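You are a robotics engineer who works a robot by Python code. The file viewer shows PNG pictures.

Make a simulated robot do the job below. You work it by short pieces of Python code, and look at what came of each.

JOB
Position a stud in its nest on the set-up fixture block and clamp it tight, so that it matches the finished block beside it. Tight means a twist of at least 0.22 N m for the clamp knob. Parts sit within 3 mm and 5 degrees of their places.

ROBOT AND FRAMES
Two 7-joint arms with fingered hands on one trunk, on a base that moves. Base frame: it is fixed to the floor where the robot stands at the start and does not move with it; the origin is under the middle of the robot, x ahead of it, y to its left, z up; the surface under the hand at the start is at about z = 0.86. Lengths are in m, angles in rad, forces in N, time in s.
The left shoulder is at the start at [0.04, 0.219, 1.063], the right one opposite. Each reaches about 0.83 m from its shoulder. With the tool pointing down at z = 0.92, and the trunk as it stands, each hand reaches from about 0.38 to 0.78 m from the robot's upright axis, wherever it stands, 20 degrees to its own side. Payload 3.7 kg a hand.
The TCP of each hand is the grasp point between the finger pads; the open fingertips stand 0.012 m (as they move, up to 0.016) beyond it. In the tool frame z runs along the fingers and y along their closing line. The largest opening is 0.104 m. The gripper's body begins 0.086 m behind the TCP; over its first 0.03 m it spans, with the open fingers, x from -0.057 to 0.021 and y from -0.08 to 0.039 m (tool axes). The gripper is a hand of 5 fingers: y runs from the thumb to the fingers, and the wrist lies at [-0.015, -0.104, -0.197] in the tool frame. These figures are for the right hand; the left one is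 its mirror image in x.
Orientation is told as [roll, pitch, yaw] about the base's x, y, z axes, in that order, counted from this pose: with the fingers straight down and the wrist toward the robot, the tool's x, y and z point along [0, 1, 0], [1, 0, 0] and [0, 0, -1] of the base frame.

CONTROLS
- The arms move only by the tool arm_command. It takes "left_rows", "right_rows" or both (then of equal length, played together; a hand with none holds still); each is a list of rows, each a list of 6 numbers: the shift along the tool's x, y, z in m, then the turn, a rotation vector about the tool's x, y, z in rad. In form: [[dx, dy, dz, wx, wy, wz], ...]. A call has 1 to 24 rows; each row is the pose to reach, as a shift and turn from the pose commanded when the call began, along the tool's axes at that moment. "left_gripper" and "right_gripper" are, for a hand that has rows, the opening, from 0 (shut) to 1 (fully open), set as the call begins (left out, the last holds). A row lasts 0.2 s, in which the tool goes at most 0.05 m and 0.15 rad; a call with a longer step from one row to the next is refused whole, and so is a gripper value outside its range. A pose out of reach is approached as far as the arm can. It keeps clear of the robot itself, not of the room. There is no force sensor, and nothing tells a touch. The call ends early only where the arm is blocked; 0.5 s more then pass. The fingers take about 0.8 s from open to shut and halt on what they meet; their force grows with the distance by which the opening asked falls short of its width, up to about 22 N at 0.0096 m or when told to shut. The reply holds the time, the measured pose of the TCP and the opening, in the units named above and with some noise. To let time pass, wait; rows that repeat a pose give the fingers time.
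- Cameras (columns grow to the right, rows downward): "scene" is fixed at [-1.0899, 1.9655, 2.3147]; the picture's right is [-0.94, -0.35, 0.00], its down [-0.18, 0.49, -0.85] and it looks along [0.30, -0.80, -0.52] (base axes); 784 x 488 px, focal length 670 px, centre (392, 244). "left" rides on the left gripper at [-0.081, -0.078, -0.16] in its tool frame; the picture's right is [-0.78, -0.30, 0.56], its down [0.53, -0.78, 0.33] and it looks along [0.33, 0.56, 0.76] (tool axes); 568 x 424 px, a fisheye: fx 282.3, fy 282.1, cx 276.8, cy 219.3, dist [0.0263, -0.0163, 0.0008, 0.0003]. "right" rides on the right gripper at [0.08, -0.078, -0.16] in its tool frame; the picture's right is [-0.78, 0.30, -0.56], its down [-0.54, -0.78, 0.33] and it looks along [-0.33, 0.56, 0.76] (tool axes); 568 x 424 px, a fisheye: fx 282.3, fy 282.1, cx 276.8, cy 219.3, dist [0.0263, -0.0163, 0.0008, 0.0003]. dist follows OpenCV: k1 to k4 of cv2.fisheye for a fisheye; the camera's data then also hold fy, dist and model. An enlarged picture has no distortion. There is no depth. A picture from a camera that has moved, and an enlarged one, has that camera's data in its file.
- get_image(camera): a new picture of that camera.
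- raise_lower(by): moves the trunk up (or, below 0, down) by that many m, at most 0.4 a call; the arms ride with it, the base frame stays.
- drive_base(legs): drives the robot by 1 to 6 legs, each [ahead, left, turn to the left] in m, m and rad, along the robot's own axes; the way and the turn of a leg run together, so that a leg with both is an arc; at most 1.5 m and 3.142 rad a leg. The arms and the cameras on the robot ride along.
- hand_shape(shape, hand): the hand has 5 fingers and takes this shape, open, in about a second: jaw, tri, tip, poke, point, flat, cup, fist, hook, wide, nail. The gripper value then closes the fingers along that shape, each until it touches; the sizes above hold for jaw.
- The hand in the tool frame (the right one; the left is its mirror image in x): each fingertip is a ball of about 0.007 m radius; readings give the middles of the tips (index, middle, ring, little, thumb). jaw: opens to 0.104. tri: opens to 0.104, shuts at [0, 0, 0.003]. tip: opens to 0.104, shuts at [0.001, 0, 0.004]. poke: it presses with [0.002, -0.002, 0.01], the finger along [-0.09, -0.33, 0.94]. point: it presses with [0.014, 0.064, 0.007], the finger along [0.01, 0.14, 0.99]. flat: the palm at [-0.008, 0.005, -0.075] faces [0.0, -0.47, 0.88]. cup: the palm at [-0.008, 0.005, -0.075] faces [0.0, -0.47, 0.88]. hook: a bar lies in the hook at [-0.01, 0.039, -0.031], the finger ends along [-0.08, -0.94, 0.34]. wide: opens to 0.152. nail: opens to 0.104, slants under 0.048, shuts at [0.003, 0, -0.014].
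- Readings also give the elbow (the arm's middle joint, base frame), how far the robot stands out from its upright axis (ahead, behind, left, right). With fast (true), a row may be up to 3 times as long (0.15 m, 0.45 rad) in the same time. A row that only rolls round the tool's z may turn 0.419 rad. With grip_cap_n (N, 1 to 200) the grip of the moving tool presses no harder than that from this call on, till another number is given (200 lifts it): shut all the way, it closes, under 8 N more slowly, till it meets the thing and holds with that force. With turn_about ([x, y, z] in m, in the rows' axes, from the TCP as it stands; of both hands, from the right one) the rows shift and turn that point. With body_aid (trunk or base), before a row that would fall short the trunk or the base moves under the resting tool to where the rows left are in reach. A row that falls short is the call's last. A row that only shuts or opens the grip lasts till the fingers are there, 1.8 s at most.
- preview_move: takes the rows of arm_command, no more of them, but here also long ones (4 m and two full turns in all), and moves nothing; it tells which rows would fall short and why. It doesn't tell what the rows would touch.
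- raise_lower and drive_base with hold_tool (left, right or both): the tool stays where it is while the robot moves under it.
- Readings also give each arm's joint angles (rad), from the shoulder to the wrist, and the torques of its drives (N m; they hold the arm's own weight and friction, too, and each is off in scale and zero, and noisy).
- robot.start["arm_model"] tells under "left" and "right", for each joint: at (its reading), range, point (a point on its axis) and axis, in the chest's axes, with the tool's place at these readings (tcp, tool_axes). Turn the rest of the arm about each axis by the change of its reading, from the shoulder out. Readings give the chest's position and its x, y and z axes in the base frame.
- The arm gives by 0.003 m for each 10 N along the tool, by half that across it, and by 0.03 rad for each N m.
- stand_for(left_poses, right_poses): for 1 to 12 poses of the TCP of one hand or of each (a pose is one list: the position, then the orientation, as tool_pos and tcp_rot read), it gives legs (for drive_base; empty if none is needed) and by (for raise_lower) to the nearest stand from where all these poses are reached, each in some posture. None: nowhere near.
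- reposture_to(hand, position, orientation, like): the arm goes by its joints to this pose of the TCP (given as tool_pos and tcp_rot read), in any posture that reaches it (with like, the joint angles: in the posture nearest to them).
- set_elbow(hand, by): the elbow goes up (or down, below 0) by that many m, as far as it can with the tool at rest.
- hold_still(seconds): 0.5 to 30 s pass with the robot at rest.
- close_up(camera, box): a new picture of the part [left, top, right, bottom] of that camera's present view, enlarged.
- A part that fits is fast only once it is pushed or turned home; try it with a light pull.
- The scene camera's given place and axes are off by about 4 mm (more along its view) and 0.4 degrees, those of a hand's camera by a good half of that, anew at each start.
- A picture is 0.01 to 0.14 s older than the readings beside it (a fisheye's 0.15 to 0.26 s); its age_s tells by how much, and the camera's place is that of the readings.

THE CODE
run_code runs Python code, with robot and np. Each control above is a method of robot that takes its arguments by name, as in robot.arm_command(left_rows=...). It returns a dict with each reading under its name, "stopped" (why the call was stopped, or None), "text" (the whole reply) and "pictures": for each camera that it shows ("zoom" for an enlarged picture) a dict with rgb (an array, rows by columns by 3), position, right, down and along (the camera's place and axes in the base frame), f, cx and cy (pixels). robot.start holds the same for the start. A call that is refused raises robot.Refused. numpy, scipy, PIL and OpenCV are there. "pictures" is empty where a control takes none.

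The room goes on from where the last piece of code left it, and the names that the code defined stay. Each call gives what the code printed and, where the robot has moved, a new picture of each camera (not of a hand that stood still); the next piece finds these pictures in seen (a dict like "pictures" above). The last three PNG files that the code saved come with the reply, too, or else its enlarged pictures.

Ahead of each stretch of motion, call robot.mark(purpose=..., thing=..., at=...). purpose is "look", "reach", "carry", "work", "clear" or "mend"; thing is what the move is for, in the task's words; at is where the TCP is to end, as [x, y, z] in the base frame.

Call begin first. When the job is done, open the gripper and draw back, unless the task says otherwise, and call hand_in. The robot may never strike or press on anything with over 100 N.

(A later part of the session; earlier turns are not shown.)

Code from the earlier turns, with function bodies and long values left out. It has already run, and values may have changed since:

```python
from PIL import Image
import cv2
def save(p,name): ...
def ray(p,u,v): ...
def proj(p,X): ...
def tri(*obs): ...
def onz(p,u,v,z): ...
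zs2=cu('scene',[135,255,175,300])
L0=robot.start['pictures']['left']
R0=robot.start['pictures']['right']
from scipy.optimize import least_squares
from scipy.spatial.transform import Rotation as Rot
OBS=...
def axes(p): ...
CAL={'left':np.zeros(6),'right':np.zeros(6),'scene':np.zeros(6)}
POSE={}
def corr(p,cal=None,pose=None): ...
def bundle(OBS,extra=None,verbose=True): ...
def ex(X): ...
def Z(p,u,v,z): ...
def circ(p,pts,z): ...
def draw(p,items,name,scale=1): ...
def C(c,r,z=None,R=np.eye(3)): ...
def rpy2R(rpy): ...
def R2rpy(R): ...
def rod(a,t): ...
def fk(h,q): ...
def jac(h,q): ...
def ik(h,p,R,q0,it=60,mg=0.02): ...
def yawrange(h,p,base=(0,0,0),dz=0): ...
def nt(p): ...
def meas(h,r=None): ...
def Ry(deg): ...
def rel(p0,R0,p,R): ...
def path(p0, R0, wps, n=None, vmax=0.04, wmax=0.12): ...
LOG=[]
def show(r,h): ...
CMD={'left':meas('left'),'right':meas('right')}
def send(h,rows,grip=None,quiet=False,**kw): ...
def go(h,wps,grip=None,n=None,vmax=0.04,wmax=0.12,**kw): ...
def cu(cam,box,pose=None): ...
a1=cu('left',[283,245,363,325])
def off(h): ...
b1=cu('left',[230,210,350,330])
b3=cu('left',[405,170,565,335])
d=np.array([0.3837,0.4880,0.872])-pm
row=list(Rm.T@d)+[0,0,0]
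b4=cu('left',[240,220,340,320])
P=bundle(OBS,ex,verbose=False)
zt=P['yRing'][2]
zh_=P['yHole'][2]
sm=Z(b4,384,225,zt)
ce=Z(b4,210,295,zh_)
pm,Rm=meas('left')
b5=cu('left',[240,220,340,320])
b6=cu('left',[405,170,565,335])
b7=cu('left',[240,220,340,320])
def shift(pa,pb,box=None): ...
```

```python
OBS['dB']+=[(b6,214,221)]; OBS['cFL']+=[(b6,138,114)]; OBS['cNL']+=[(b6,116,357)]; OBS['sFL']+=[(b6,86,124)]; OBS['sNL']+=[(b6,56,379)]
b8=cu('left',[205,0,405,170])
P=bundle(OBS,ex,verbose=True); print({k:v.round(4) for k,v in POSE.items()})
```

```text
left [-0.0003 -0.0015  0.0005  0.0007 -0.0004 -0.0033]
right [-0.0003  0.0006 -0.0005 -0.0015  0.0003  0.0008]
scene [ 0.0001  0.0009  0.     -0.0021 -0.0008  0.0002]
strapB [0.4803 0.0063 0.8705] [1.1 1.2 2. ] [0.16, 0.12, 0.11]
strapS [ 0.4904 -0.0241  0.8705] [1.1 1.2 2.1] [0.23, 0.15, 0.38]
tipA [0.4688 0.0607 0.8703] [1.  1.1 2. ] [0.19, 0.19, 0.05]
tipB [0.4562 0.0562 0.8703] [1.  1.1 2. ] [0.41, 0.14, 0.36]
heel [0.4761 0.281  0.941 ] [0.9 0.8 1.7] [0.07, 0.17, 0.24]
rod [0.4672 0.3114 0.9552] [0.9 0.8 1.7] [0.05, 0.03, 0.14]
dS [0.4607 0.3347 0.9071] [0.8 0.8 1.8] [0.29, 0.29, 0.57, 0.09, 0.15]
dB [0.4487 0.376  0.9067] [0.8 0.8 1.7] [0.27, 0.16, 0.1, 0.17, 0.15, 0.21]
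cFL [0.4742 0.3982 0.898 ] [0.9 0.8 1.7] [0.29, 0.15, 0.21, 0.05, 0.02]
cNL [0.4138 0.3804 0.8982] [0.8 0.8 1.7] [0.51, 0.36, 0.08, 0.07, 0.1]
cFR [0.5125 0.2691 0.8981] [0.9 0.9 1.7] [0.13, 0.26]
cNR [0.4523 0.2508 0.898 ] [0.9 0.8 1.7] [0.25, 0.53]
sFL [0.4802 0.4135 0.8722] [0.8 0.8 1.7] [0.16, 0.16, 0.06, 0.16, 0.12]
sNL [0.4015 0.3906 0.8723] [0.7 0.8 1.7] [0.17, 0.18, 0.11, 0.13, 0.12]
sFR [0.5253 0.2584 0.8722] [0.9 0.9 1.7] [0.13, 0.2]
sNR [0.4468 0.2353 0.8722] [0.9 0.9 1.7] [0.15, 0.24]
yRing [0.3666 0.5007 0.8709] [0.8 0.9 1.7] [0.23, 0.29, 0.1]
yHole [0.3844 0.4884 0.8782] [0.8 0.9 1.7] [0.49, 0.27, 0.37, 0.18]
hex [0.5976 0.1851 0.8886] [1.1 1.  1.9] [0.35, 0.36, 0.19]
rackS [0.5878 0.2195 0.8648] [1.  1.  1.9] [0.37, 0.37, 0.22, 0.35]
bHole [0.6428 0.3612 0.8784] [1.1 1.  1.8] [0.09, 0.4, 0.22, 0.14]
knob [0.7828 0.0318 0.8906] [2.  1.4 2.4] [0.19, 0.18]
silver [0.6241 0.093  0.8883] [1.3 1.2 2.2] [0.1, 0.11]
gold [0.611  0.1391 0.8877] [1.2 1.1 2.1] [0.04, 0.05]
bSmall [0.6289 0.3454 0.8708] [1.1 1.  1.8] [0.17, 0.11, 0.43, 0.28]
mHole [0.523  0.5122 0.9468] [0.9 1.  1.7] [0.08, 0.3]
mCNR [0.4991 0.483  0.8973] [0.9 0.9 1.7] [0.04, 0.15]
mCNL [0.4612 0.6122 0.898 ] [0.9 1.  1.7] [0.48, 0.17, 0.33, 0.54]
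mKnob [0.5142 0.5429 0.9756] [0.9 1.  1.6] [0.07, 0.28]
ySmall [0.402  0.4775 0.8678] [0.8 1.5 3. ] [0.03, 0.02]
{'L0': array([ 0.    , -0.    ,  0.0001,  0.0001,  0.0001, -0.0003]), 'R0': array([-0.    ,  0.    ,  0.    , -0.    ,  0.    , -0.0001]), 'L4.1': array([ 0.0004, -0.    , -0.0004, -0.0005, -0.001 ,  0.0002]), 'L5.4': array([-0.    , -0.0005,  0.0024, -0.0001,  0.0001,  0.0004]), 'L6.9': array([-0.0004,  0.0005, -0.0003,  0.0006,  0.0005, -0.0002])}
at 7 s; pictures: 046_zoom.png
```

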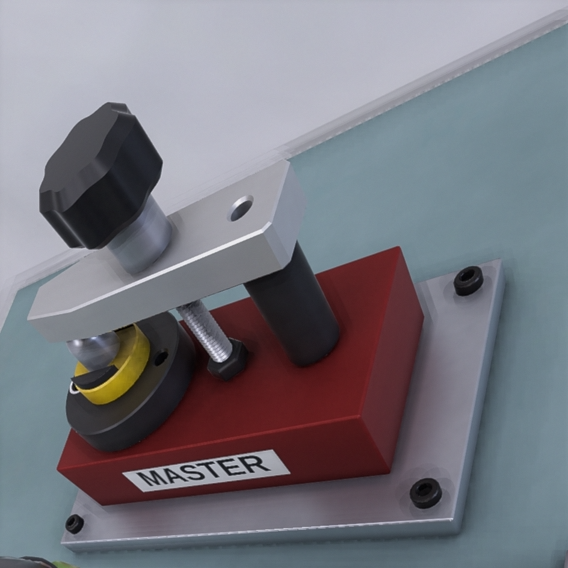

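```python
import inspect
LOOSE={'L4.1','L5.4'}
def bundle(OBS,extra=None,verbose=True):
    names=list(OBS); cams=['left','right','scene']
    poses=sorted({p['pose'] for o in OBS.values() for p,_,_ in o if p['cam']!='scene'})
    X0=np.array([tri(*[(corr(p),u,v) for p,u,v in OBS[n]])[0] for n in names])
    x0=np.r_[np.concatenate([CAL[c] for c in cams]),np.concatenate([POSE.get(k,np.zeros(6)) for k in poses]),X0.ravel()]
    pics={}
    for o in OBS.values():
        for p,_,_ in o: pics[(p['cam'],p['pose'])]=(p['cam'],p['pose'],np.array(p['position']),axes(p))
    keys=list(pics); ii=[];jj=[];dd=[];sc=[]
    for j,n in enumerate(names):
        for p,u,v in OBS[n]:
            ii.append(keys.index((p['cam'],p['pose'])));jj.append(j);dd.append(axes(p).T@ray(p,u,v)[1]);sc.append(p['cam']=='scene')
    ii=np.array(ii);jj=np.array(jj);dd=np.array(dd);sc=np.array(sc)
    def un(x):
        cal={c:x[6*i:6*i+6] for i,c in enumerate(cams)}
        ps={k:x[18+6*i:24+6*i] for i,k in enumerate(poses)}
        return cal,ps,x[18+6*len(poses):].reshape(-1,3)
    def res(x,det=False):
        cal,ps,X=un(x); O=[];M=[]
        for k in keys:
            c,po,o,A=pics[k]; e=ps.get(po,np.zeros(6))
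            O.append(o+A@cal[c][:3]+e[:3]); M.append(cv2.Rodrigues(e[3:])[0]@A@cv2.Rodrigues(cal[c][3:])[0])
        O=np.array(O);M=np.array(M)
        c=np.einsum('nij,ni->nj',M[ii],X[jj]-O[ii]); dist=np.linalg.norm(c,axis=1); e=(c/dist[:,None]-dd)*dist[:,None]
        if det: return {n:(np.linalg.norm(e[jj==j],axis=1)*1000).round(2).tolist() for j,n in enumerate(names)}
        r=list((e/np.where(sc,0.0004,np.maximum(0.0001,0.0006*dist))[:,None]).ravel())
        for c in cams:
            s=(0.004,0.007) if c=='scene' else (0.002,0.004)
            r.extend(cal[c][:3]/s[0]); r.extend(cal[c][3:]/s[1])
        for k in poses:
            s=(0.003,0.008) if k in LOOSE else (0.0003,0.001)
            r.extend(ps[k][:3]/s[0]); r.extend(ps[k][3:]/s[1])
        if extra: r.extend(extra(dict(zip(names,X))))
        return np.array(r)
    s=least_squares(res,x0,x_scale=0.001,loss='soft_l1',f_scale=2.0,max_nfev=60)
    cal,ps,X=un(s.x); CAL.update(cal); POSE.update(ps); D=res(s.x,True); X=dict(zip(names,X))
    cov=np.linalg.inv(s.jac.T@s.jac); sd=np.sqrt(np.diag(cov))[18+6*len(poses):].reshape(-1,3)
    for c in cams: print(c,cal[c].round(4))
    print({k:(v*1000).round(1).tolist() for k,v in ps.items()})
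    for i,n in enumerate(names):
        if verbose is True or (verbose and n in verbose): print(n,X[n].round(4),(sd[i]*1000).round(1),D[n])
    return X
OBS['mHole']+=[(b8,241,208)];OBS['mCNR']+=[(b8,361,416)];OBS['mCNL']+=[(b8,57,468)];OBS['mKnob']+=[(b8,85,146)]
def ex(X):
    r=[]
    for g in (['cFL','cNL','cFR','cNR'],['sFL','sNL','sFR','sNR'],['strapB','strapS','tipA','tipB'],['yRing','ySmall','bSmall'],['yHole','bHole'],['dB','dS']):
        z=np.array([X[k][2] for k in g]); r.extend((z-z.mean())/0.0002)
    return r
P=bundle(OBS,ex)
zt=P['yRing'][2]; zh_=P['yHole'][2]
sm=Z(b5,384,225,zt); ce=Z(b5,210,295,zh_); print(sm,ce,np.degrees(np.arctan2(*(ce-sm)[1::-1])))
dc=circ(b5,[(76,300),(100,215),(200,112),(275,94),(360,122),(425,195),(447,300),(420,415),(360,490),(270,530)],zt-0.0005);print(dc)
draw(b5,[C(ce,0.0283,zt-0.0007),C(ce,0.0283,zt-0.012),C(ce,0.006,zh_),C(sm,0.0039),C(2*np.r_[ce[:2],zt]-sm,0.006)],'o1.png')
```

```text
left [-0.0011 -0.0012  0.0012  0.0004  0.0019 -0.0039]
right [-0.0008 -0.0002 -0.0007 -0.0023  0.0003  0.0002]
scene [-0.0012 -0.0002  0.0018 -0.0023 -0.0006 -0.0006]
{'L0': [0.1, -0.0, 0.1, 0.4, -0.0, -0.4], 'L4.1': [1.2, -1.2, -0.5, 3.0, 0.3, 0.7], 'L5.4': [0.8, -1.7, 3.1, 3.8, 2.7, 1.9], 'L6.9': [-0.1, 0.1, -0.2, -0.5, -0.6, 0.5], 'R0': [-0.0, 0.0, 0.0, -0.0, 0.1, -0.1]}
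strapB [0.4801 0.0068 0.8709] [1.  1.1 1.9] [0.18, 0.16, 0.13]
strapS [ 0.4901 -0.0235  0.8709] [1.1 1.2 2. ] [0.11, 0.08, 0.47]
tipA [0.4686 0.0612 0.8708] [1.  1.  1.9] [0.18, 0.17, 0.04]
tipB [0.4561 0.0567 0.8708] [1.  1.  1.9] [0.36, 0.16, 0.47]
heel [0.4759 0.2813 0.9414] [0.9 0.8 1.7] [0.06, 0.07, 0.35]
rod [0.4671 0.3118 0.9557] [0.9 0.8 1.7] [0.04, 0.02, 0.25]
dS [0.4606 0.335  0.9076] [0.9 0.8 1.7] [0.24, 0.24, 0.69, 0.07, 0.13]
dB [0.4485 0.376  0.9075] [0.9 0.8 1.7] [0.23, 0.56, 0.09, 0.16, 0.06, 0.11]
cFL [0.4741 0.3983 0.8983] [0.9 0.8 1.7] [0.31, 0.17, 0.15, 0.03, 0.08]
cNL [0.4138 0.3805 0.8984] [0.8 0.8 1.7] [0.39, 0.45, 0.04, 0.07, 0.16]
cFR [0.5123 0.2694 0.8983] [0.9 0.9 1.7] [0.13, 0.26]
cNR [0.4522 0.2512 0.8982] [0.9 0.8 1.7] [0.24, 0.56]
sFL [0.48   0.4136 0.8725] [0.9 0.8 1.7] [0.22, 0.16, 0.06, 0.11, 0.06]
sNL [0.4015 0.3906 0.8726] [0.8 0.8 1.7] [0.09, 0.19, 0.07, 0.12, 0.17]
sFR [0.5251 0.2588 0.8725] [0.9 0.9 1.7] [0.13, 0.2]
sNR [0.4467 0.2357 0.8725] [0.9 0.8 1.7] [0.12, 0.19]
yRing [0.3666 0.5005 0.8711] [0.8 0.9 1.7] [0.28, 0.31, 0.08]
yHole [0.3843 0.4883 0.8785] [0.8 0.9 1.7] [0.56, 0.28, 0.12, 0.01]
hex [0.5971 0.1855 0.8892] [1.  1.  1.8] [0.27, 0.28, 0.32]
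rackS [0.5874 0.2198 0.8653] [1.  1.  1.8] [0.28, 0.39, 0.31, 0.31]
bHole [0.6424 0.3614 0.8785] [1.1 1.  1.7] [0.04, 0.31, 0.43, 0.15]
knob [0.7822 0.0324 0.8909] [1.7 1.4 2.1] [0.16, 0.15]
silver [0.6238 0.0936 0.8886] [1.2 1.1 2. ] [0.1, 0.11]
gold [0.6106 0.1395 0.888 ] [1.1 1.  1.9] [0.04, 0.04]
bSmall [0.6283 0.3456 0.8711] [1.1 1.  1.7] [0.13, 0.18, 0.32, 0.46]
mHole [0.5227 0.5123 0.9467] [1.  0.9 1.6] [0.23, 0.64, 0.2]
mCNR [0.4989 0.4829 0.8974] [0.9 0.9 1.7] [0.02, 0.08, 0.01]
mCNL [0.4611 0.6119 0.8982] [1.  0.9 1.7] [0.47, 0.16, 0.32, 0.53, 0.05]
mKnob [0.5146 0.5424 0.9758] [1.  1.  1.6] [0.67, 0.22, 0.45]
ySmall [0.4019 0.476  0.871 ] [0.8 0.9 1.7] [0.17, 0.1]
[0.40125449 0.47509194 0.87107736] [0.38349897 0.48763533 0.87852965] 144.76068906680993
(array([0.3838, 0.4878]), np.float64(0.0278), array([-0.0002,  0.0003,  0.0002, -0.    , -0.0005, -0.0001,  0.0001,
        0.0004,  0.0002, -0.0004]))
at 7 s; pictures: o1.png
```

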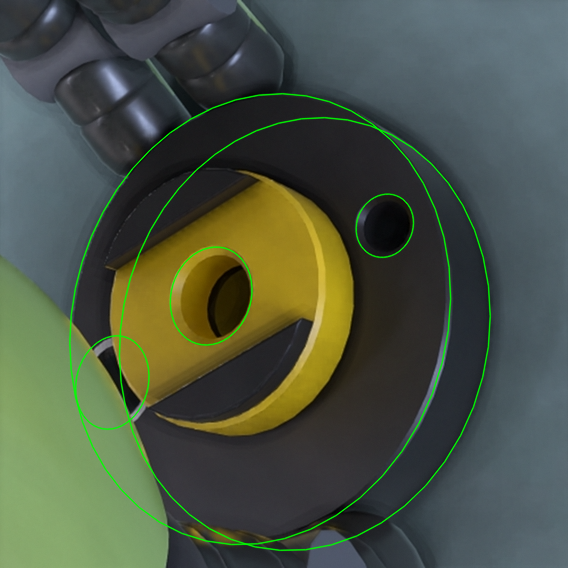

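```python
MS={'left':[(L0,robot.start),(a1,LOG[0]),(b1,LOG[1]),(b4,LOG[2])],'right':[(R0,robot.start)]}
def mount(h):
    ts=[];Rs=[]
    for p,r_ in MS[h]:
        pm_,Rm_=meas(h,r_); ts.append(Rm_.T@(p['position']-pm_)); Rs.append(Rm_.T@axes(p))
    return np.mean(ts,0),Rot.from_matrix(np.array(Rs)).mean().as_matrix()
MT={'left':mount('left')}; print(MT['left'][0])
def toolpose(p):
    q=corr(p,cal=np.zeros(6)); t,Rc=MT[p['cam']]; R=axes(q)@Rc.T
    return q['position']-R@t,R
def Rz(deg): return Rot.from_euler('z',deg,degrees=True).as_matrix()
tp,tR=toolpose(b5); print(tp,np.degrees(R2rpy(tR)))
# held nest: origin at centre of the disc top, x toward the ringed hole
nest_t=tR.T@(np.array([0.3836,0.4877,zt])-tp); nest_R=tR.T@Rz(145.0); print(nest_t)
dmid=(P['dB']+P['dS'])/2; dang=np.degrees(np.arctan2(*(P['dB']-P['heel'])[1::-1])); print(dmid,dang)
def toolfor(t,Rh,p,R):
    Rt=R@Rh.T; return np.array(p)-Rt@t,Rt
blk=P['cFL'][2]
hp,hR=toolfor(nest_t,nest_R,[dmid[0],dmid[1],blk+0.012+0.016],Rz(dang)); print(hp,np.degrees(R2rpy(hR)))
def go(h,wps,grip=None,n=None,vmax=0.04,wmax=0.12,tail=0,**kw):
    rows=path(*CMD[h],wps,n=n,vmax=vmax,wmax=wmax); rows+=[rows[-1]]*tail
    return send(h,rows,grip,**kw)
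robot.mark(purpose='carry',thing='yellow nest',at=(hp-[0,0,0.016]).round(4).tolist())
c0,cR=CMD['left']; o=np.array([0,-0.0015,0.0004])
r=go('left',[(c0+[0,0,0.045],cR),(0.75*c0+0.25*hp+[0,0,0.058],Ry(46)),(0.15*c0+0.85*hp+[0,0,0.022],Ry(21)),(hp-o,hR)],vmax=0.028,tail=1)
c1=cu('left',[240,220,340,320])
c2=cu('left',[230,160,430,360])
```

```text
[-0.08020421 -0.07709585 -0.15947183]
[0.38506261 0.48742079 0.87272881] [-0.26366742 -0.23679319 55.29915781]
[ 0.00136899 -0.00060992  0.00164266]
[0.4545365  0.35549348 0.90757691] 106.1493997454481
[0.45550041 0.35435856 0.92792444] [-0.26366742 -0.23679319 16.44855755]
t 9.5 stopped None pos [0.4554, 0.3544, 0.9288] rpy deg [-0.11 -0.34 16.44] open 0.0483
 tips [[-0.0086, 0.0299, 0.004], [0.0095, 0.0291, 0.0044], [0.0243, -0.0045, -0.0656], [0.0369, -0.0053, -0.0716], [-0.0009, -0.0357, 0.0036]]
 q [1.169, 1.295, -0.874, 2.112, 1.073, -1.548, 0.993] tau [14.57, 6.27, 7.17, -0.34, -0.46, 0.67, 0.02] elbow [0.1378, 0.5211, 1.0345]
 meas-cmd mm [-0.1 -1.5  1.3] mrad [ 3.  -1.1 -0.1]
at 10 s; pictures: scene, left, 048_zoom.png, 049_zoom.png
```

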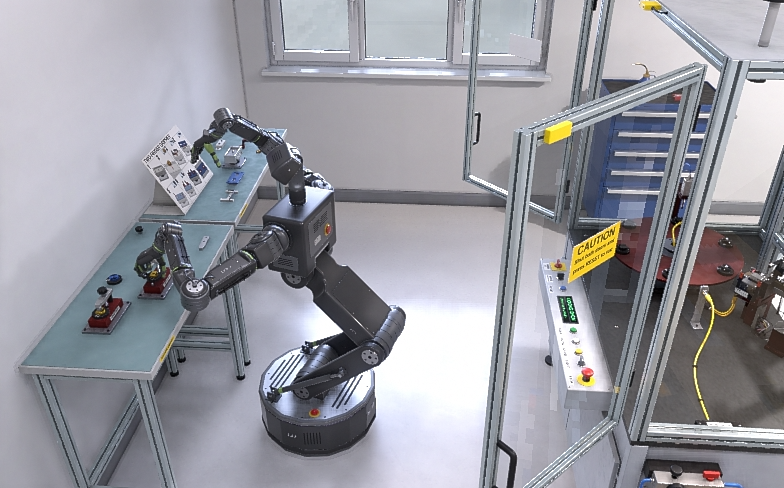

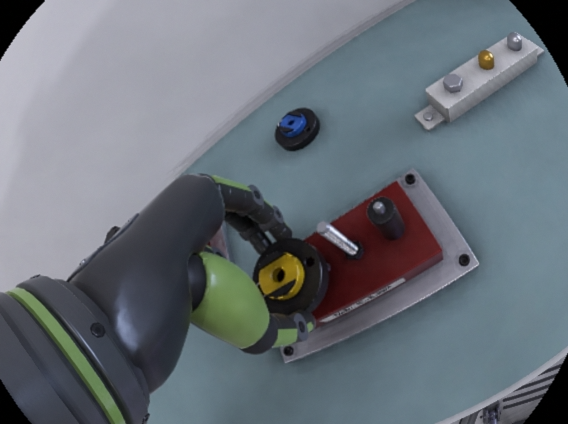

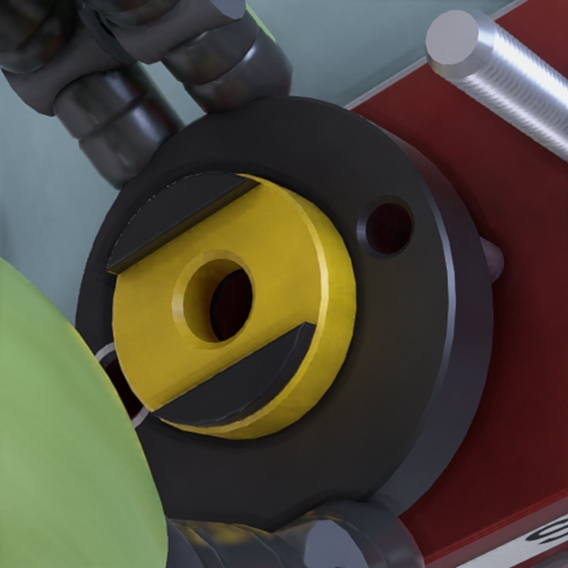

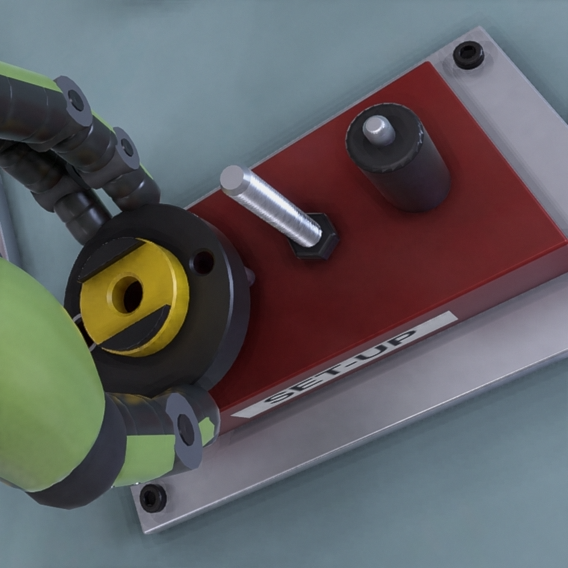

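```python
c3=cu('scene',[133,258,178,300])
c4=cu('left',[355,160,490,295])
c5=cu('left',[410,15,555,140])
print(shift(b5,c1,[120,170,420,440]))
```

```text
[2.5674376 4.056563 ]
at 10 s; pictures: 051_zoom.png, 052_zoom.png, 053_zoom.png
```

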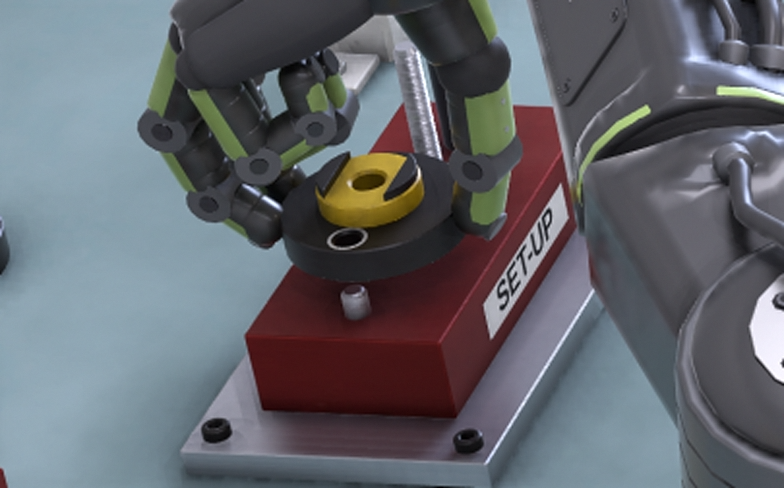

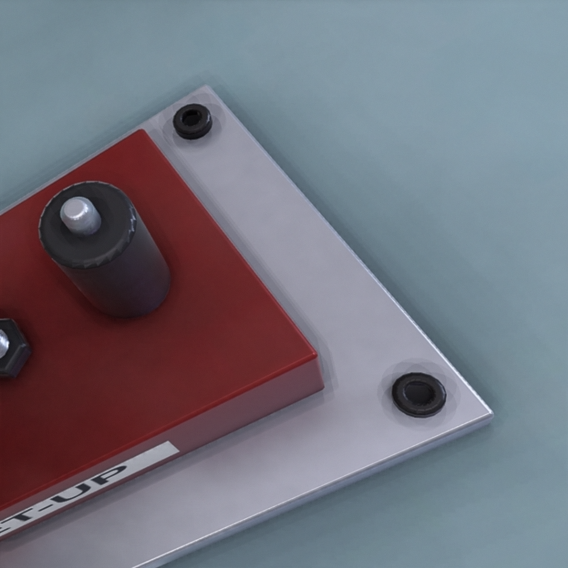

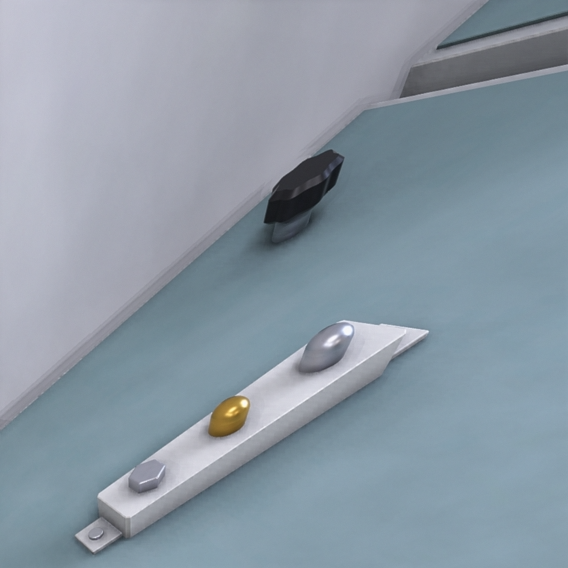

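```python
OBS['rod']+=[(c1,453,37),(c2,232,178)]; OBS['heel']+=[(c4,75,209),(c2,374,125)]
OBS['cFR']+=[(c4,142,128),(c2,428,61)]; OBS['cNR']+=[(c4,317,355)]; OBS['sFR']+=[(c4,191,117)]; OBS['sNR']+=[(c4,420,392)]; OBS['sNL']+=[(c2,151,496)]
OBS['hex']+=[(c5,149,471)]; OBS['rackS']+=[(c5,96,533)]; OBS['knob']+=[(c5,307,172)]
OBS['hHole']=[(c1,213,299),(c3,368,180)]
P=bundle(OBS,ex,verbose=['dB','dS','rod','heel','cFR','cNR','sNL','hHole','hex','knob','yHole','yRing','rackS','silver'])
hz=P['hHole'][2]; zt2=hz-(P['yHole'][2]-P['yRing'][2])
sm=Z(c1,387,228,zt2); rg=Z(c3,347,238,zt2); print('small',sm,'ring',rg,'ang',np.degrees(np.arctan2(*(rg-sm)[1::-1])),np.linalg.norm(rg-sm))
print('err small mm',(sm-P['dS'])*1000,'ring',(rg-P['dB'])*1000,'centre',(P['hHole']-(P['dB']+P['dS'])/2)*1000)
tp,tR=toolpose(c1); print(tp,np.degrees(R2rpy(tR)))
Rn=tR@nest_R; cn=P['hHole']-Rn[:,2]*(hz-zt2)
def nestitems(cn,Rn):
    return [C(cn-Rn[:,2]*0.0007,0.0283,R=Rn),C(cn-Rn[:,2]*0.012,0.0283,R=Rn),C(cn+Rn[:,2]*0.0074,0.006,R=Rn),C(cn-Rn[:,0]*0.0215,0.0039,R=Rn),C(cn+Rn[:,0]*0.0215,0.006,R=Rn)]
blk=P['cFL'][2]
it=nestitems(cn,Rn)+[C(P['dS'],0.003,blk),C(P['dB'],0.004,blk),C(P['dB'],0.003),[P['dB'],P['dB']+[0,0,zt2-P['dB'][2]]],[P['dS'],P['dS']+[0,0,zt2-P['dS'][2]]]]
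draw(c1,it,'o1.png');draw(c3,it,'o2.png')
```

```text
left [-0.0005 -0.0005  0.0011  0.0005  0.0017 -0.0058]
right [ 0.0001  0.0001 -0.0005 -0.0025  0.0011 -0.0007]
scene [ 0.0003  0.0002 -0.0003 -0.0021 -0.0007 -0.0011]
{'L0': [0.4, -0.4, -0.1, 0.3, -0.4, -1.4], 'L4.1': [1.4, -1.4, -1.1, 3.5, 0.4, 0.2], 'L5.4': [1.0, -1.9, 2.5, 4.3, 2.7, 1.4], 'L6.9': [0.1, -0.0, -0.6, -0.7, -0.6, 0.0], 'L9.5': [-0.8, 0.5, 0.8, 0.2, 0.2, 1.6], 'R0': [-0.0, -0.0, 0.0, -0.1, 0.1, -0.1]}
heel [0.4762 0.2804 0.9405] [0.8 0.8 1.6] [0.25, 0.12, 0.45, 0.06, 0.05]
rod [0.4672 0.311  0.9546] [0.8 0.8 1.6] [0.08, 0.06, 0.22, 0.11, 0.12]
dS [0.4607 0.3342 0.9066] [0.8 0.8 1.7] [0.26, 0.26, 0.74, 0.07, 0.14]
dB [0.4486 0.3753 0.9065] [0.8 0.8 1.7] [0.21, 0.64, 0.09, 0.16, 0.06, 0.12]
cFR [0.5126 0.2684 0.8971] [0.8 0.8 1.7] [0.06, 0.46, 0.09, 0.12]
cNR [0.4522 0.2506 0.897 ] [0.8 0.8 1.7] [0.35, 0.63, 0.11]
sNL [0.4016 0.3898 0.8713] [0.7 0.7 1.7] [0.15, 0.24, 0.11, 0.14, 0.16, 0.24]
yRing [0.3666 0.4998 0.8699] [0.8 0.8 1.7] [0.25, 0.36, 0.08]
yHole [0.3843 0.4876 0.8773] [0.8 0.8 1.7] [0.59, 0.31, 0.12, 0.02]
hex [0.5974 0.1841 0.8885] [1.  1.  1.8] [0.23, 0.52, 0.92, 0.35]
rackS [0.5879 0.219  0.8637] [1.  0.9 1.8] [0.57, 0.2, 0.21, 0.49, 0.21]
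knob [0.7847 0.0311 0.8885] [1.5 1.4 1.9] [0.78, 0.26, 0.34]
silver [0.6245 0.0924 0.8875] [1.1 1.1 1.9] [0.09, 0.1]
hHole [0.4522 0.3549 0.9347] [0.8 0.8 1.7] [0.0, 0.06]
small [0.45834905 0.33403372 0.92720059] ring [0.44596927 0.37557161 0.92720059] ang 106.5959497788108 0.043343458786856005
err small mm [-2.33367004 -0.14689846 20.60636407] ring [-2.63919353  0.31395779 20.70488894] centre [-2.44678817  0.15317089 28.13483475]
[0.45454008 0.35453657 0.92935595] [-0.08144772 -0.2722283  16.58289043]
at 10 s; pictures: o1.png, o2.png
```

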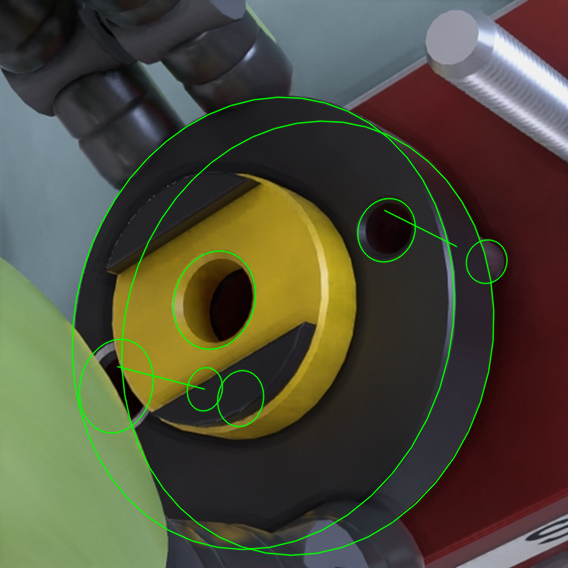

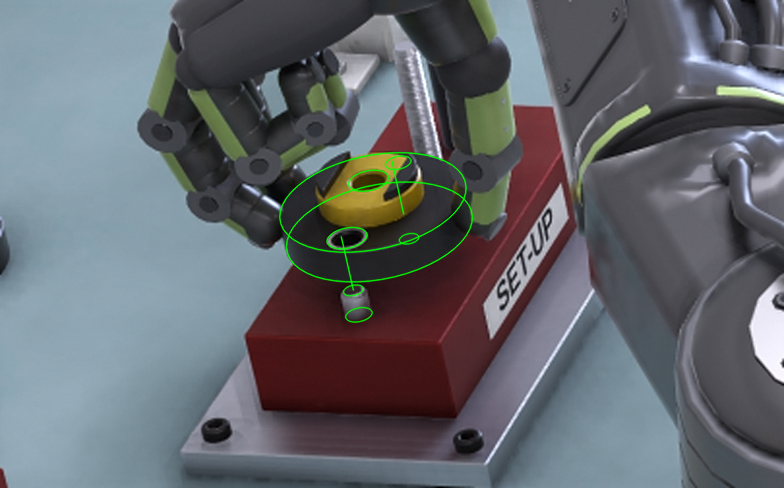

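```python
def nudge(h,d,dR=None,n=2,tail=1,grip=None,about=None,**kw):
    c0,cR=CMD[h]; dR=np.eye(3) if dR is None else dR
    a=c0 if about is None else np.array(about)
    return go(h,[(a+dR@(c0-a)+np.array(d),dR@cR)],n=n,tail=tail,grip=grip,**kw)
r=nudge('left',[0.0020,-0.0005,-0.0062],Rz(-0.3),n=2,tail=1)
d1=cu('left',[240,220,340,320])
d2=cu('scene',[138,270,168,296])
d3=cu('left',[300,160,490,350])
```

```text
t 10.4 stopped None pos [0.4566, 0.3542, 0.9216] rpy deg [-0.23 -0.29 16.1 ] open 0.0483
 tips [[-0.0086, 0.0299, 0.004], [0.0095, 0.0291, 0.0044], [0.0243, -0.0045, -0.0656], [0.0369, -0.0053, -0.0716], [-0.0009, -0.0357, 0.0036]]
 q [1.155, 1.297, -0.88, 2.108, 1.066, -1.525, 0.988] tau [14.58, 5.94, 7.08, -0.13, -0.49, 0.61, -0.02] elbow [0.1371, 0.521, 1.0307]
 meas-cmd mm [-0.9 -1.2  0.3] mrad [ 0.8 -0.7 -0.8]
at 10 s; pictures: scene, left, 055_zoom.png, 056_zoom.png, 057_zoom.png
```

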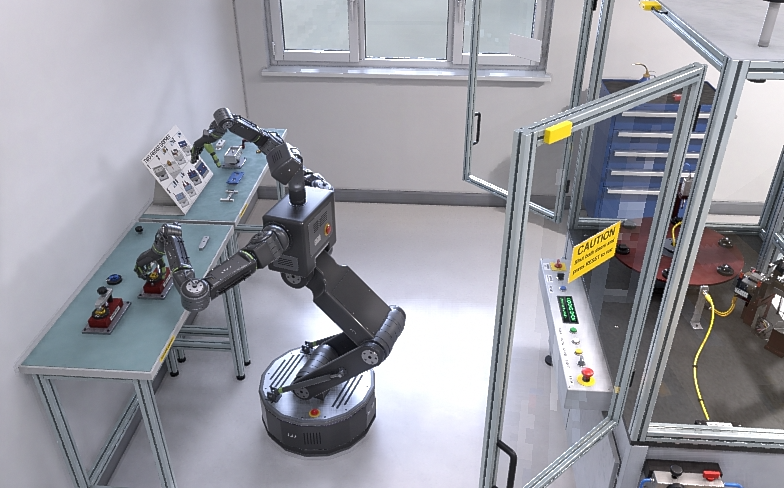

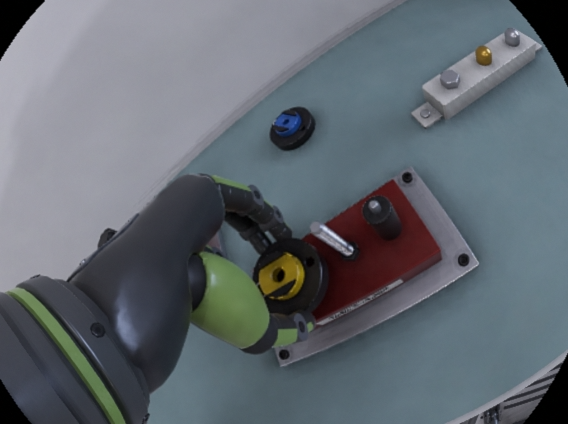

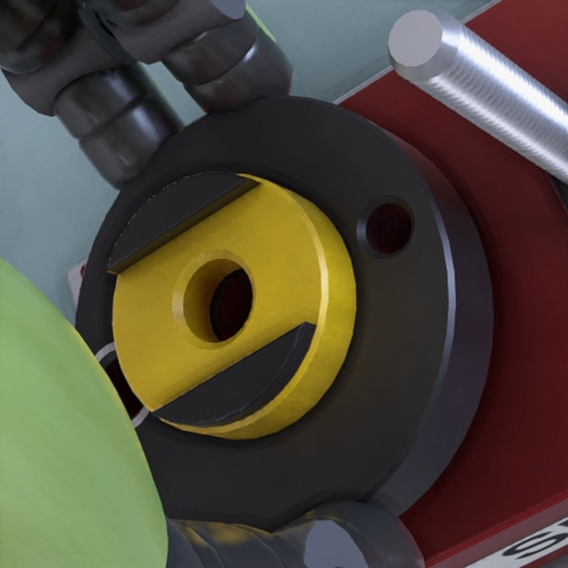

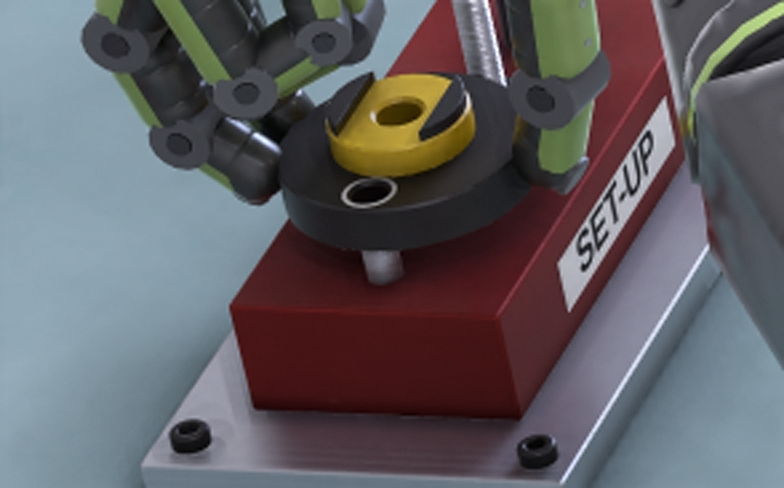

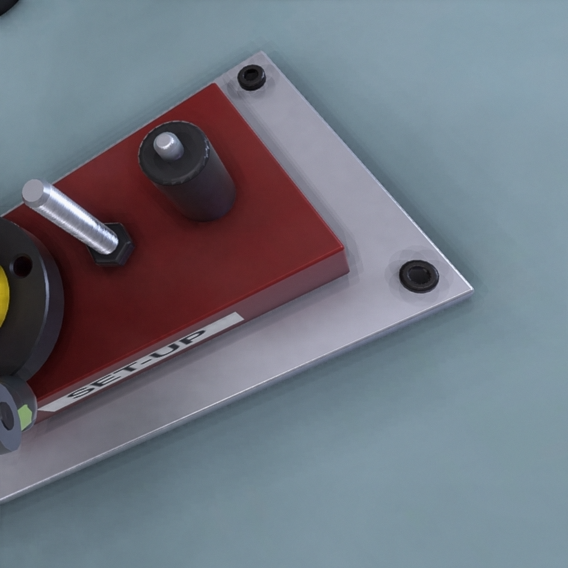

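```python
src=inspect.getsource(bundle) if False else None
OBS['rod']+=[(d1,415,38),(d3,33,191)]; OBS['heel']+=[(d3,164,142)]
OBS['cFR']+=[(d3,215,83)]; OBS['cNR']+=[(d3,344,247)]; OBS['sFR']+=[(d3,251,74)]; OBS['sNR']+=[(d3,420,274)]
OBS['cFL']+=[(d2,231,305)]; OBS['cNL']+=[(d2,499,315)]; OBS['sFL']+=[(d2,190,431)]; OBS['sNL']+=[(d2,537,446)]
OBS['hHole2']=[(d1,213,299),(d2,399,111)]
LOOSE|={'L10.4','L9.5'}
P=bundle(OBS,ex,verbose=['dB','dS','rod','heel','cFR','cNR','cNL','cFL','sNL','hHole','hHole2'])
hz=P['hHole2'][2]; zt2=hz-(P['yHole'][2]-P['yRing'][2])
sm=Z(d1,387,228,zt2); rg=Z(d2,369,191,zt2); print('ang',np.degrees(np.arctan2(*(rg-sm)[1::-1])),np.linalg.norm(rg-sm))
print('err small mm',(sm-P['dS'])*1000,'ring',(rg-P['dB'])*1000,'centre',(P['hHole2']-(P['dB']+P['dS'])/2)*1000)
tp,tR=toolpose(d1); print(tp,np.degrees(R2rpy(tR)))
blk=P['cFL'][2]
it=[C(P['dS'],0.0039,zt2),C(P['dB'],0.006,zt2),C(P['dB'],0.004,blk),C(P['dB'],0.003),C((P['dB']+P['dS'])/2,0.006,hz),C((P['dB']+P['dS'])/2,0.0283,zt2-0.012)]
draw(d1,it,'o1.png');draw(d2,it,'o2.png')
im=draw(zs2,[C(P['dB'],0.004,blk),C(P['dB'],0.003),C(P['dS'],0.003,blk),C(P['dS'],0.002),C(P['rod'],0.003),[P['cFL']],[P['cNL']]],None,scale=2); Image.fromarray(im[100:800,480:1000]).save('o3.png')
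```

```text
left [-0.001  -0.0011  0.0013  0.0004  0.0017 -0.0041]
right [-0.0007 -0.0002 -0.0008 -0.0025  0.0005 -0.0001]
scene [-0.0012 -0.0001  0.0017 -0.0024 -0.0005 -0.0004]
{'L0': [0.1, -0.0, 0.1, 0.3, -0.0, -0.4], 'L10.4': [-0.1, -0.5, 1.6, 3.4, 1.9, 1.6], 'L4.1': [1.2, -1.3, -0.6, 3.2, 0.2, 0.6], 'L5.4': [0.8, -1.8, 3.0, 4.0, 2.9, 1.9], 'L6.9': [-0.1, 0.1, -0.2, -0.4, -0.6, 0.4], 'L9.5': [-1.5, 1.2, 1.5, -1.5, 0.6, 2.9], 'R0': [-0.0, 0.0, 0.0, -0.1, 0.1, -0.1]}
heel [0.476  0.2812 0.9414] [0.8 0.8 1.7] [0.14, 0.07, 0.46, 0.05, 0.1, 0.08]
rod [0.4669 0.3118 0.9558] [0.8 0.8 1.7] [0.11, 0.09, 0.28, 0.07, 0.17, 0.13, 0.06]
dS [0.4605 0.3349 0.9075] [0.8 0.8 1.7] [0.25, 0.25, 0.71, 0.07, 0.13]
dB [0.4485 0.3759 0.9074] [0.8 0.8 1.7] [0.22, 0.6, 0.09, 0.16, 0.06, 0.12]
cFL [0.474  0.3982 0.8982] [0.9 0.8 1.7] [0.32, 0.18, 0.15, 0.02, 0.08, 0.26]
cNL [0.4138 0.3804 0.8983] [0.8 0.8 1.7] [0.35, 0.32, 0.04, 0.08, 0.17, 0.41]
cFR [0.5121 0.2692 0.8982] [0.9 0.8 1.7] [0.14, 0.46, 0.14, 0.06, 0.16]
cNR [0.4519 0.2514 0.8981] [0.8 0.8 1.7] [0.34, 0.66, 0.16, 0.04]
sNL [0.4015 0.3905 0.8722] [0.8 0.7 1.7] [0.09, 0.32, 0.08, 0.12, 0.16, 0.07, 0.24]
hHole [0.4519 0.3557 0.9356] [0.8 0.8 1.7] [0.0, 0.06]
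hHole2 [0.4543 0.3547 0.9292] [0.8 0.8 1.7] [0.01, 0.08]
ang 106.20923514672711 0.043537705851348134
err small mm [-0.28026787 -1.17681343 14.29835052] ring [-0.40043561 -0.42168666 14.39560689] centre [-0.21313836 -0.75964479 21.80193255]
[0.4559323  0.3537966  0.92389189] [-5.77264974e-03 -1.57023832e-01  1.61660699e+01]
at 10 s; pictures: o1.png, o2.png, o3.png
```

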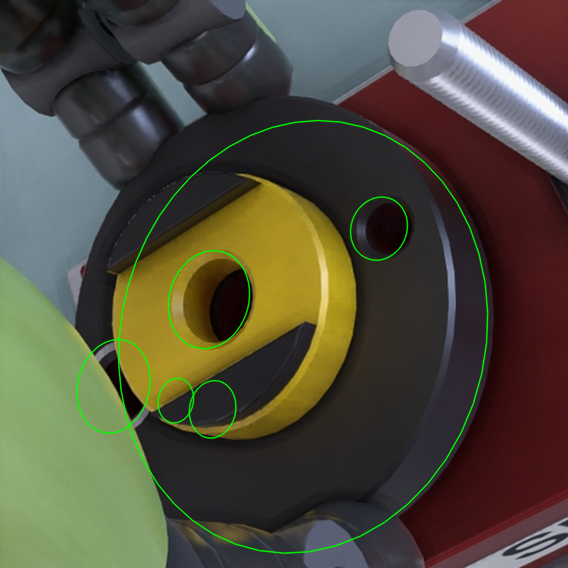

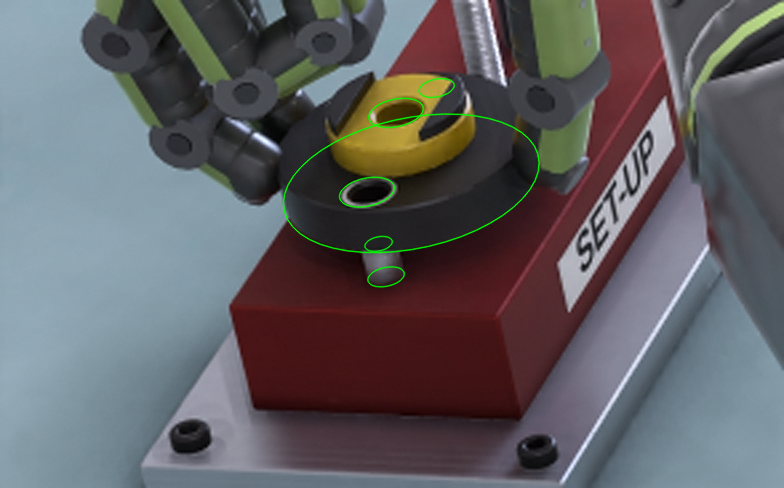

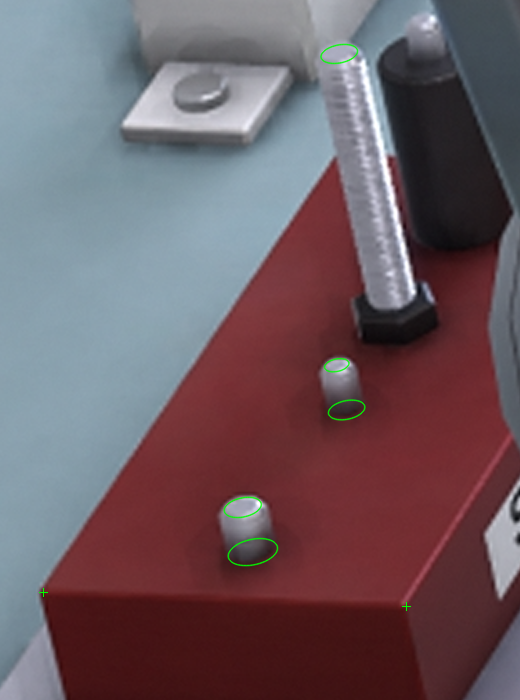

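```python
def rowsd(h,ds):
    R=CMD[h][1]; return [list(R.T@np.array(d,float))+[0,0,0] for d in ds]
r=send('left',rowsd('left',[[0.0001,0.0007,-0.001],[0.0001,0.0007,-0.0035],[0.0001,0.0007,-0.006]]))
e1=cu('left',[240,220,340,320]); s=shift(d1,e1,[120,170,420,440]); print('shift',s)
if np.linalg.norm(s)<10 and (meas('left')[0]-CMD['left'][0])[2]<0.002:
    r=send('left',rowsd('left',[[0,0,-0.003],[0,0,-0.0052],[0,0,-0.006]]))
    e1=cu('left',[240,220,340,320]); print('shift',shift(d1,e1,[120,170,420,440]))
e2=cu('scene',[138,270,168,296])
```

```text
t 11.5 stopped None pos [0.4568, 0.3538, 0.9156] rpy deg [-0.17 -0.29 16.1 ] open 0.0484
 tips [[-0.0086, 0.0299, 0.004], [0.0095, 0.0291, 0.0044], [0.0243, -0.0045, -0.0656], [0.0369, -0.0053, -0.0716], [-0.0003, -0.0344, 0.003]]
 q [1.14, 1.302, -0.887, 2.108, 1.056, -1.508, 0.99] tau [13.79, 6.53, 7.34, -0.11, -0.44, 1.01, 0.01] elbow [0.135, 0.5201, 1.029]
 meas-cmd mm [-0.8 -2.3  0.3] mrad [ 1.8 -0.4 -0.8]
shift [0.0102033 3.4233475]
t 12.4 stopped None pos [0.4573, 0.3548, 0.9116] rpy deg [-0.23 -0.29 16.1 ] open 0.0484
 tips [[-0.0086, 0.0299, 0.004], [0.0095, 0.0291, 0.0044], [0.0243, -0.0045, -0.0656], [0.0369, -0.0053, -0.0716], [-0.0003, -0.0344, 0.003]]
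 q [1.127, 1.304, -0.89, 2.11, 1.047, -1.494, 0.995] tau [11.5, 5.83, 5.68, -0.52, -0.19, 0.91, -0.04] elbow [0.1324, 0.5184, 1.0282]
 meas-cmd mm [-0.3 -1.3  2.3] mrad [ 0.8 -0.7 -0.8]
shift [-2.4493062  4.8066716]
at 12 s; pictures: scene, left, 060_zoom.png, 062_zoom.png, 063_zoom.png
```

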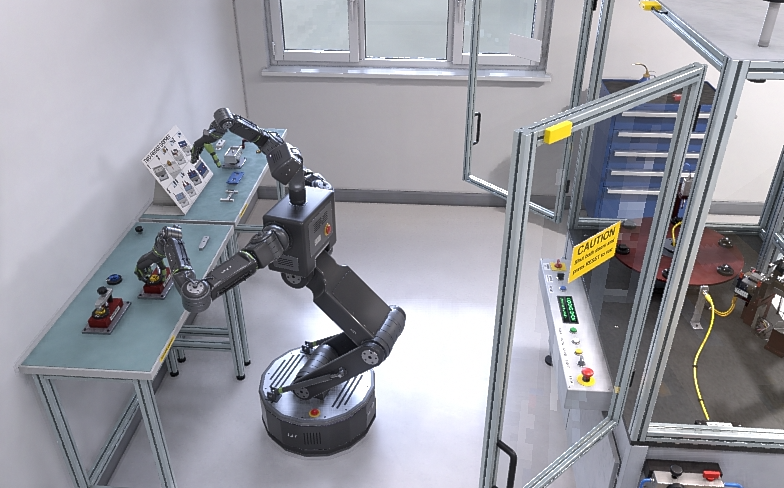

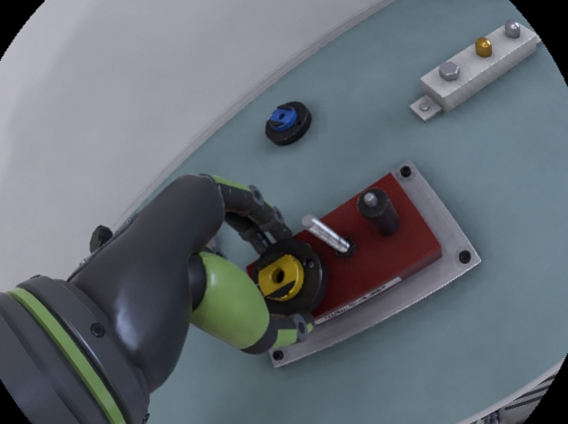

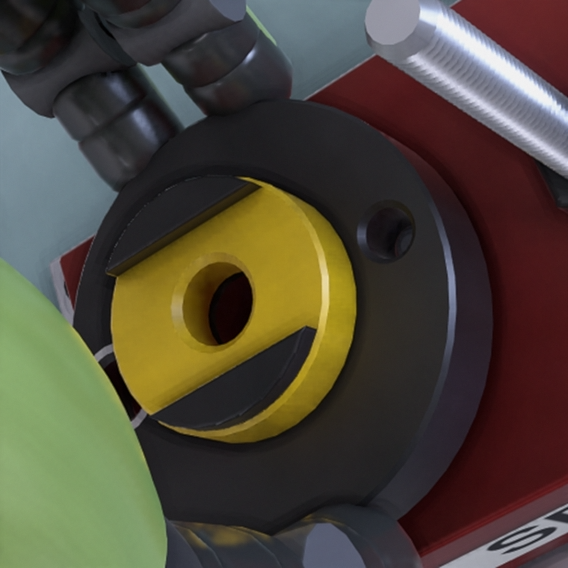

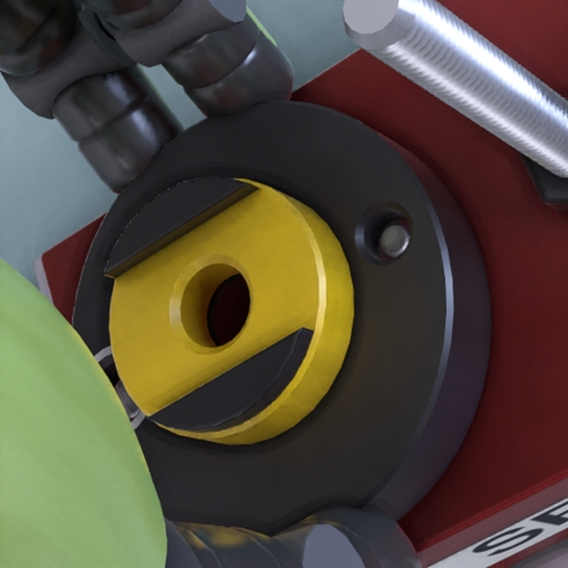

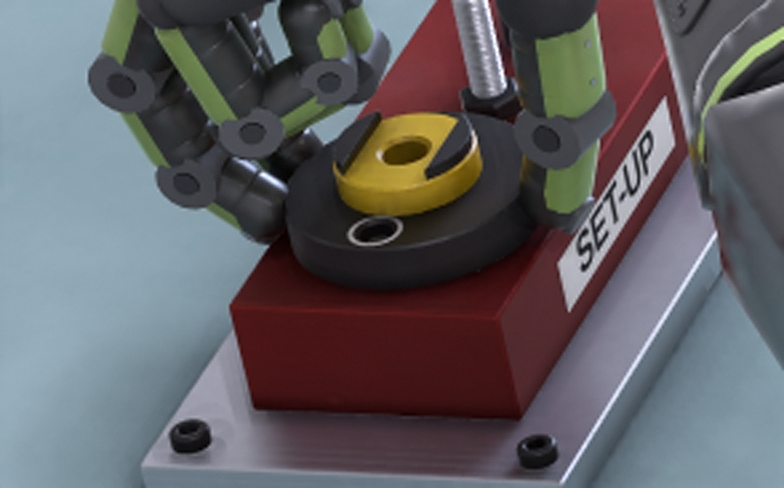

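```python
print('nest hole',tri((corr(e2),405,151),(corr(e1),210,304)))
robot.mark(purpose='clear',thing='yellow nest',at=[0.457,0.355,0.97])
c0,cR=CMD['left']
S=P['silver'].copy(); print(S)
rows=rowsd('left',[[0,0,0.001],[0,0,0.002],[0,0,0.012],[0,0,0.035],[0.003,-0.003,0.062]])
r=send('left',rows,grip=0.66,quiet=True)
robot.mark(purpose='reach',thing='round steel stud',at=[0.624,0.093,0.891])
o=np.array([-0.0004,-0.0015,0.0004])
r=go('left',[([0.485,0.32,0.995],Ry(16.2)),([0.59,0.15,0.97],Ry(16.2)),(np.array([S[0],S[1],0.922])-o,Ry(16.2))],grip=0.32,tail=1)
f1=cu('left',[250,220,360,330])
f2=cu('scene',[135,205,185,255])
f3=cu('scene',[138,270,168,296])
```

```text
nest hole (array([0.4548, 0.3549, 0.9181]), [0.0, 0.0])
[0.62387144 0.09347029 0.8883329 ]
t 17.1 stopped None pos [0.6229, 0.0936, 0.9212] rpy deg [ 0.23 -0.11 15.93] open 0.0333
 tips [[-0.0095, 0.0243, 0.0047], [0.008, 0.0233, 0.0037], [0.0246, -0.0066, -0.0547], [0.0363, -0.0082, -0.0618], [-0.0002, -0.024, 0.0028]]
 q [1.415, 0.309, -1.138, 1.363, 0.716, -1.663, 1.122] tau [23.96, 1.18, 5.73, 0.83, -0.34, 0.44, -0.07] elbow [0.3467, 0.2963, 1.0303]
 meas-cmd mm [-1.4 -1.4 -0.4] mrad [ 4.4 -0.8 -4.7]
at 17 s; pictures: scene, left, 067_zoom.png, 068_zoom.png, 069_zoom.png
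```

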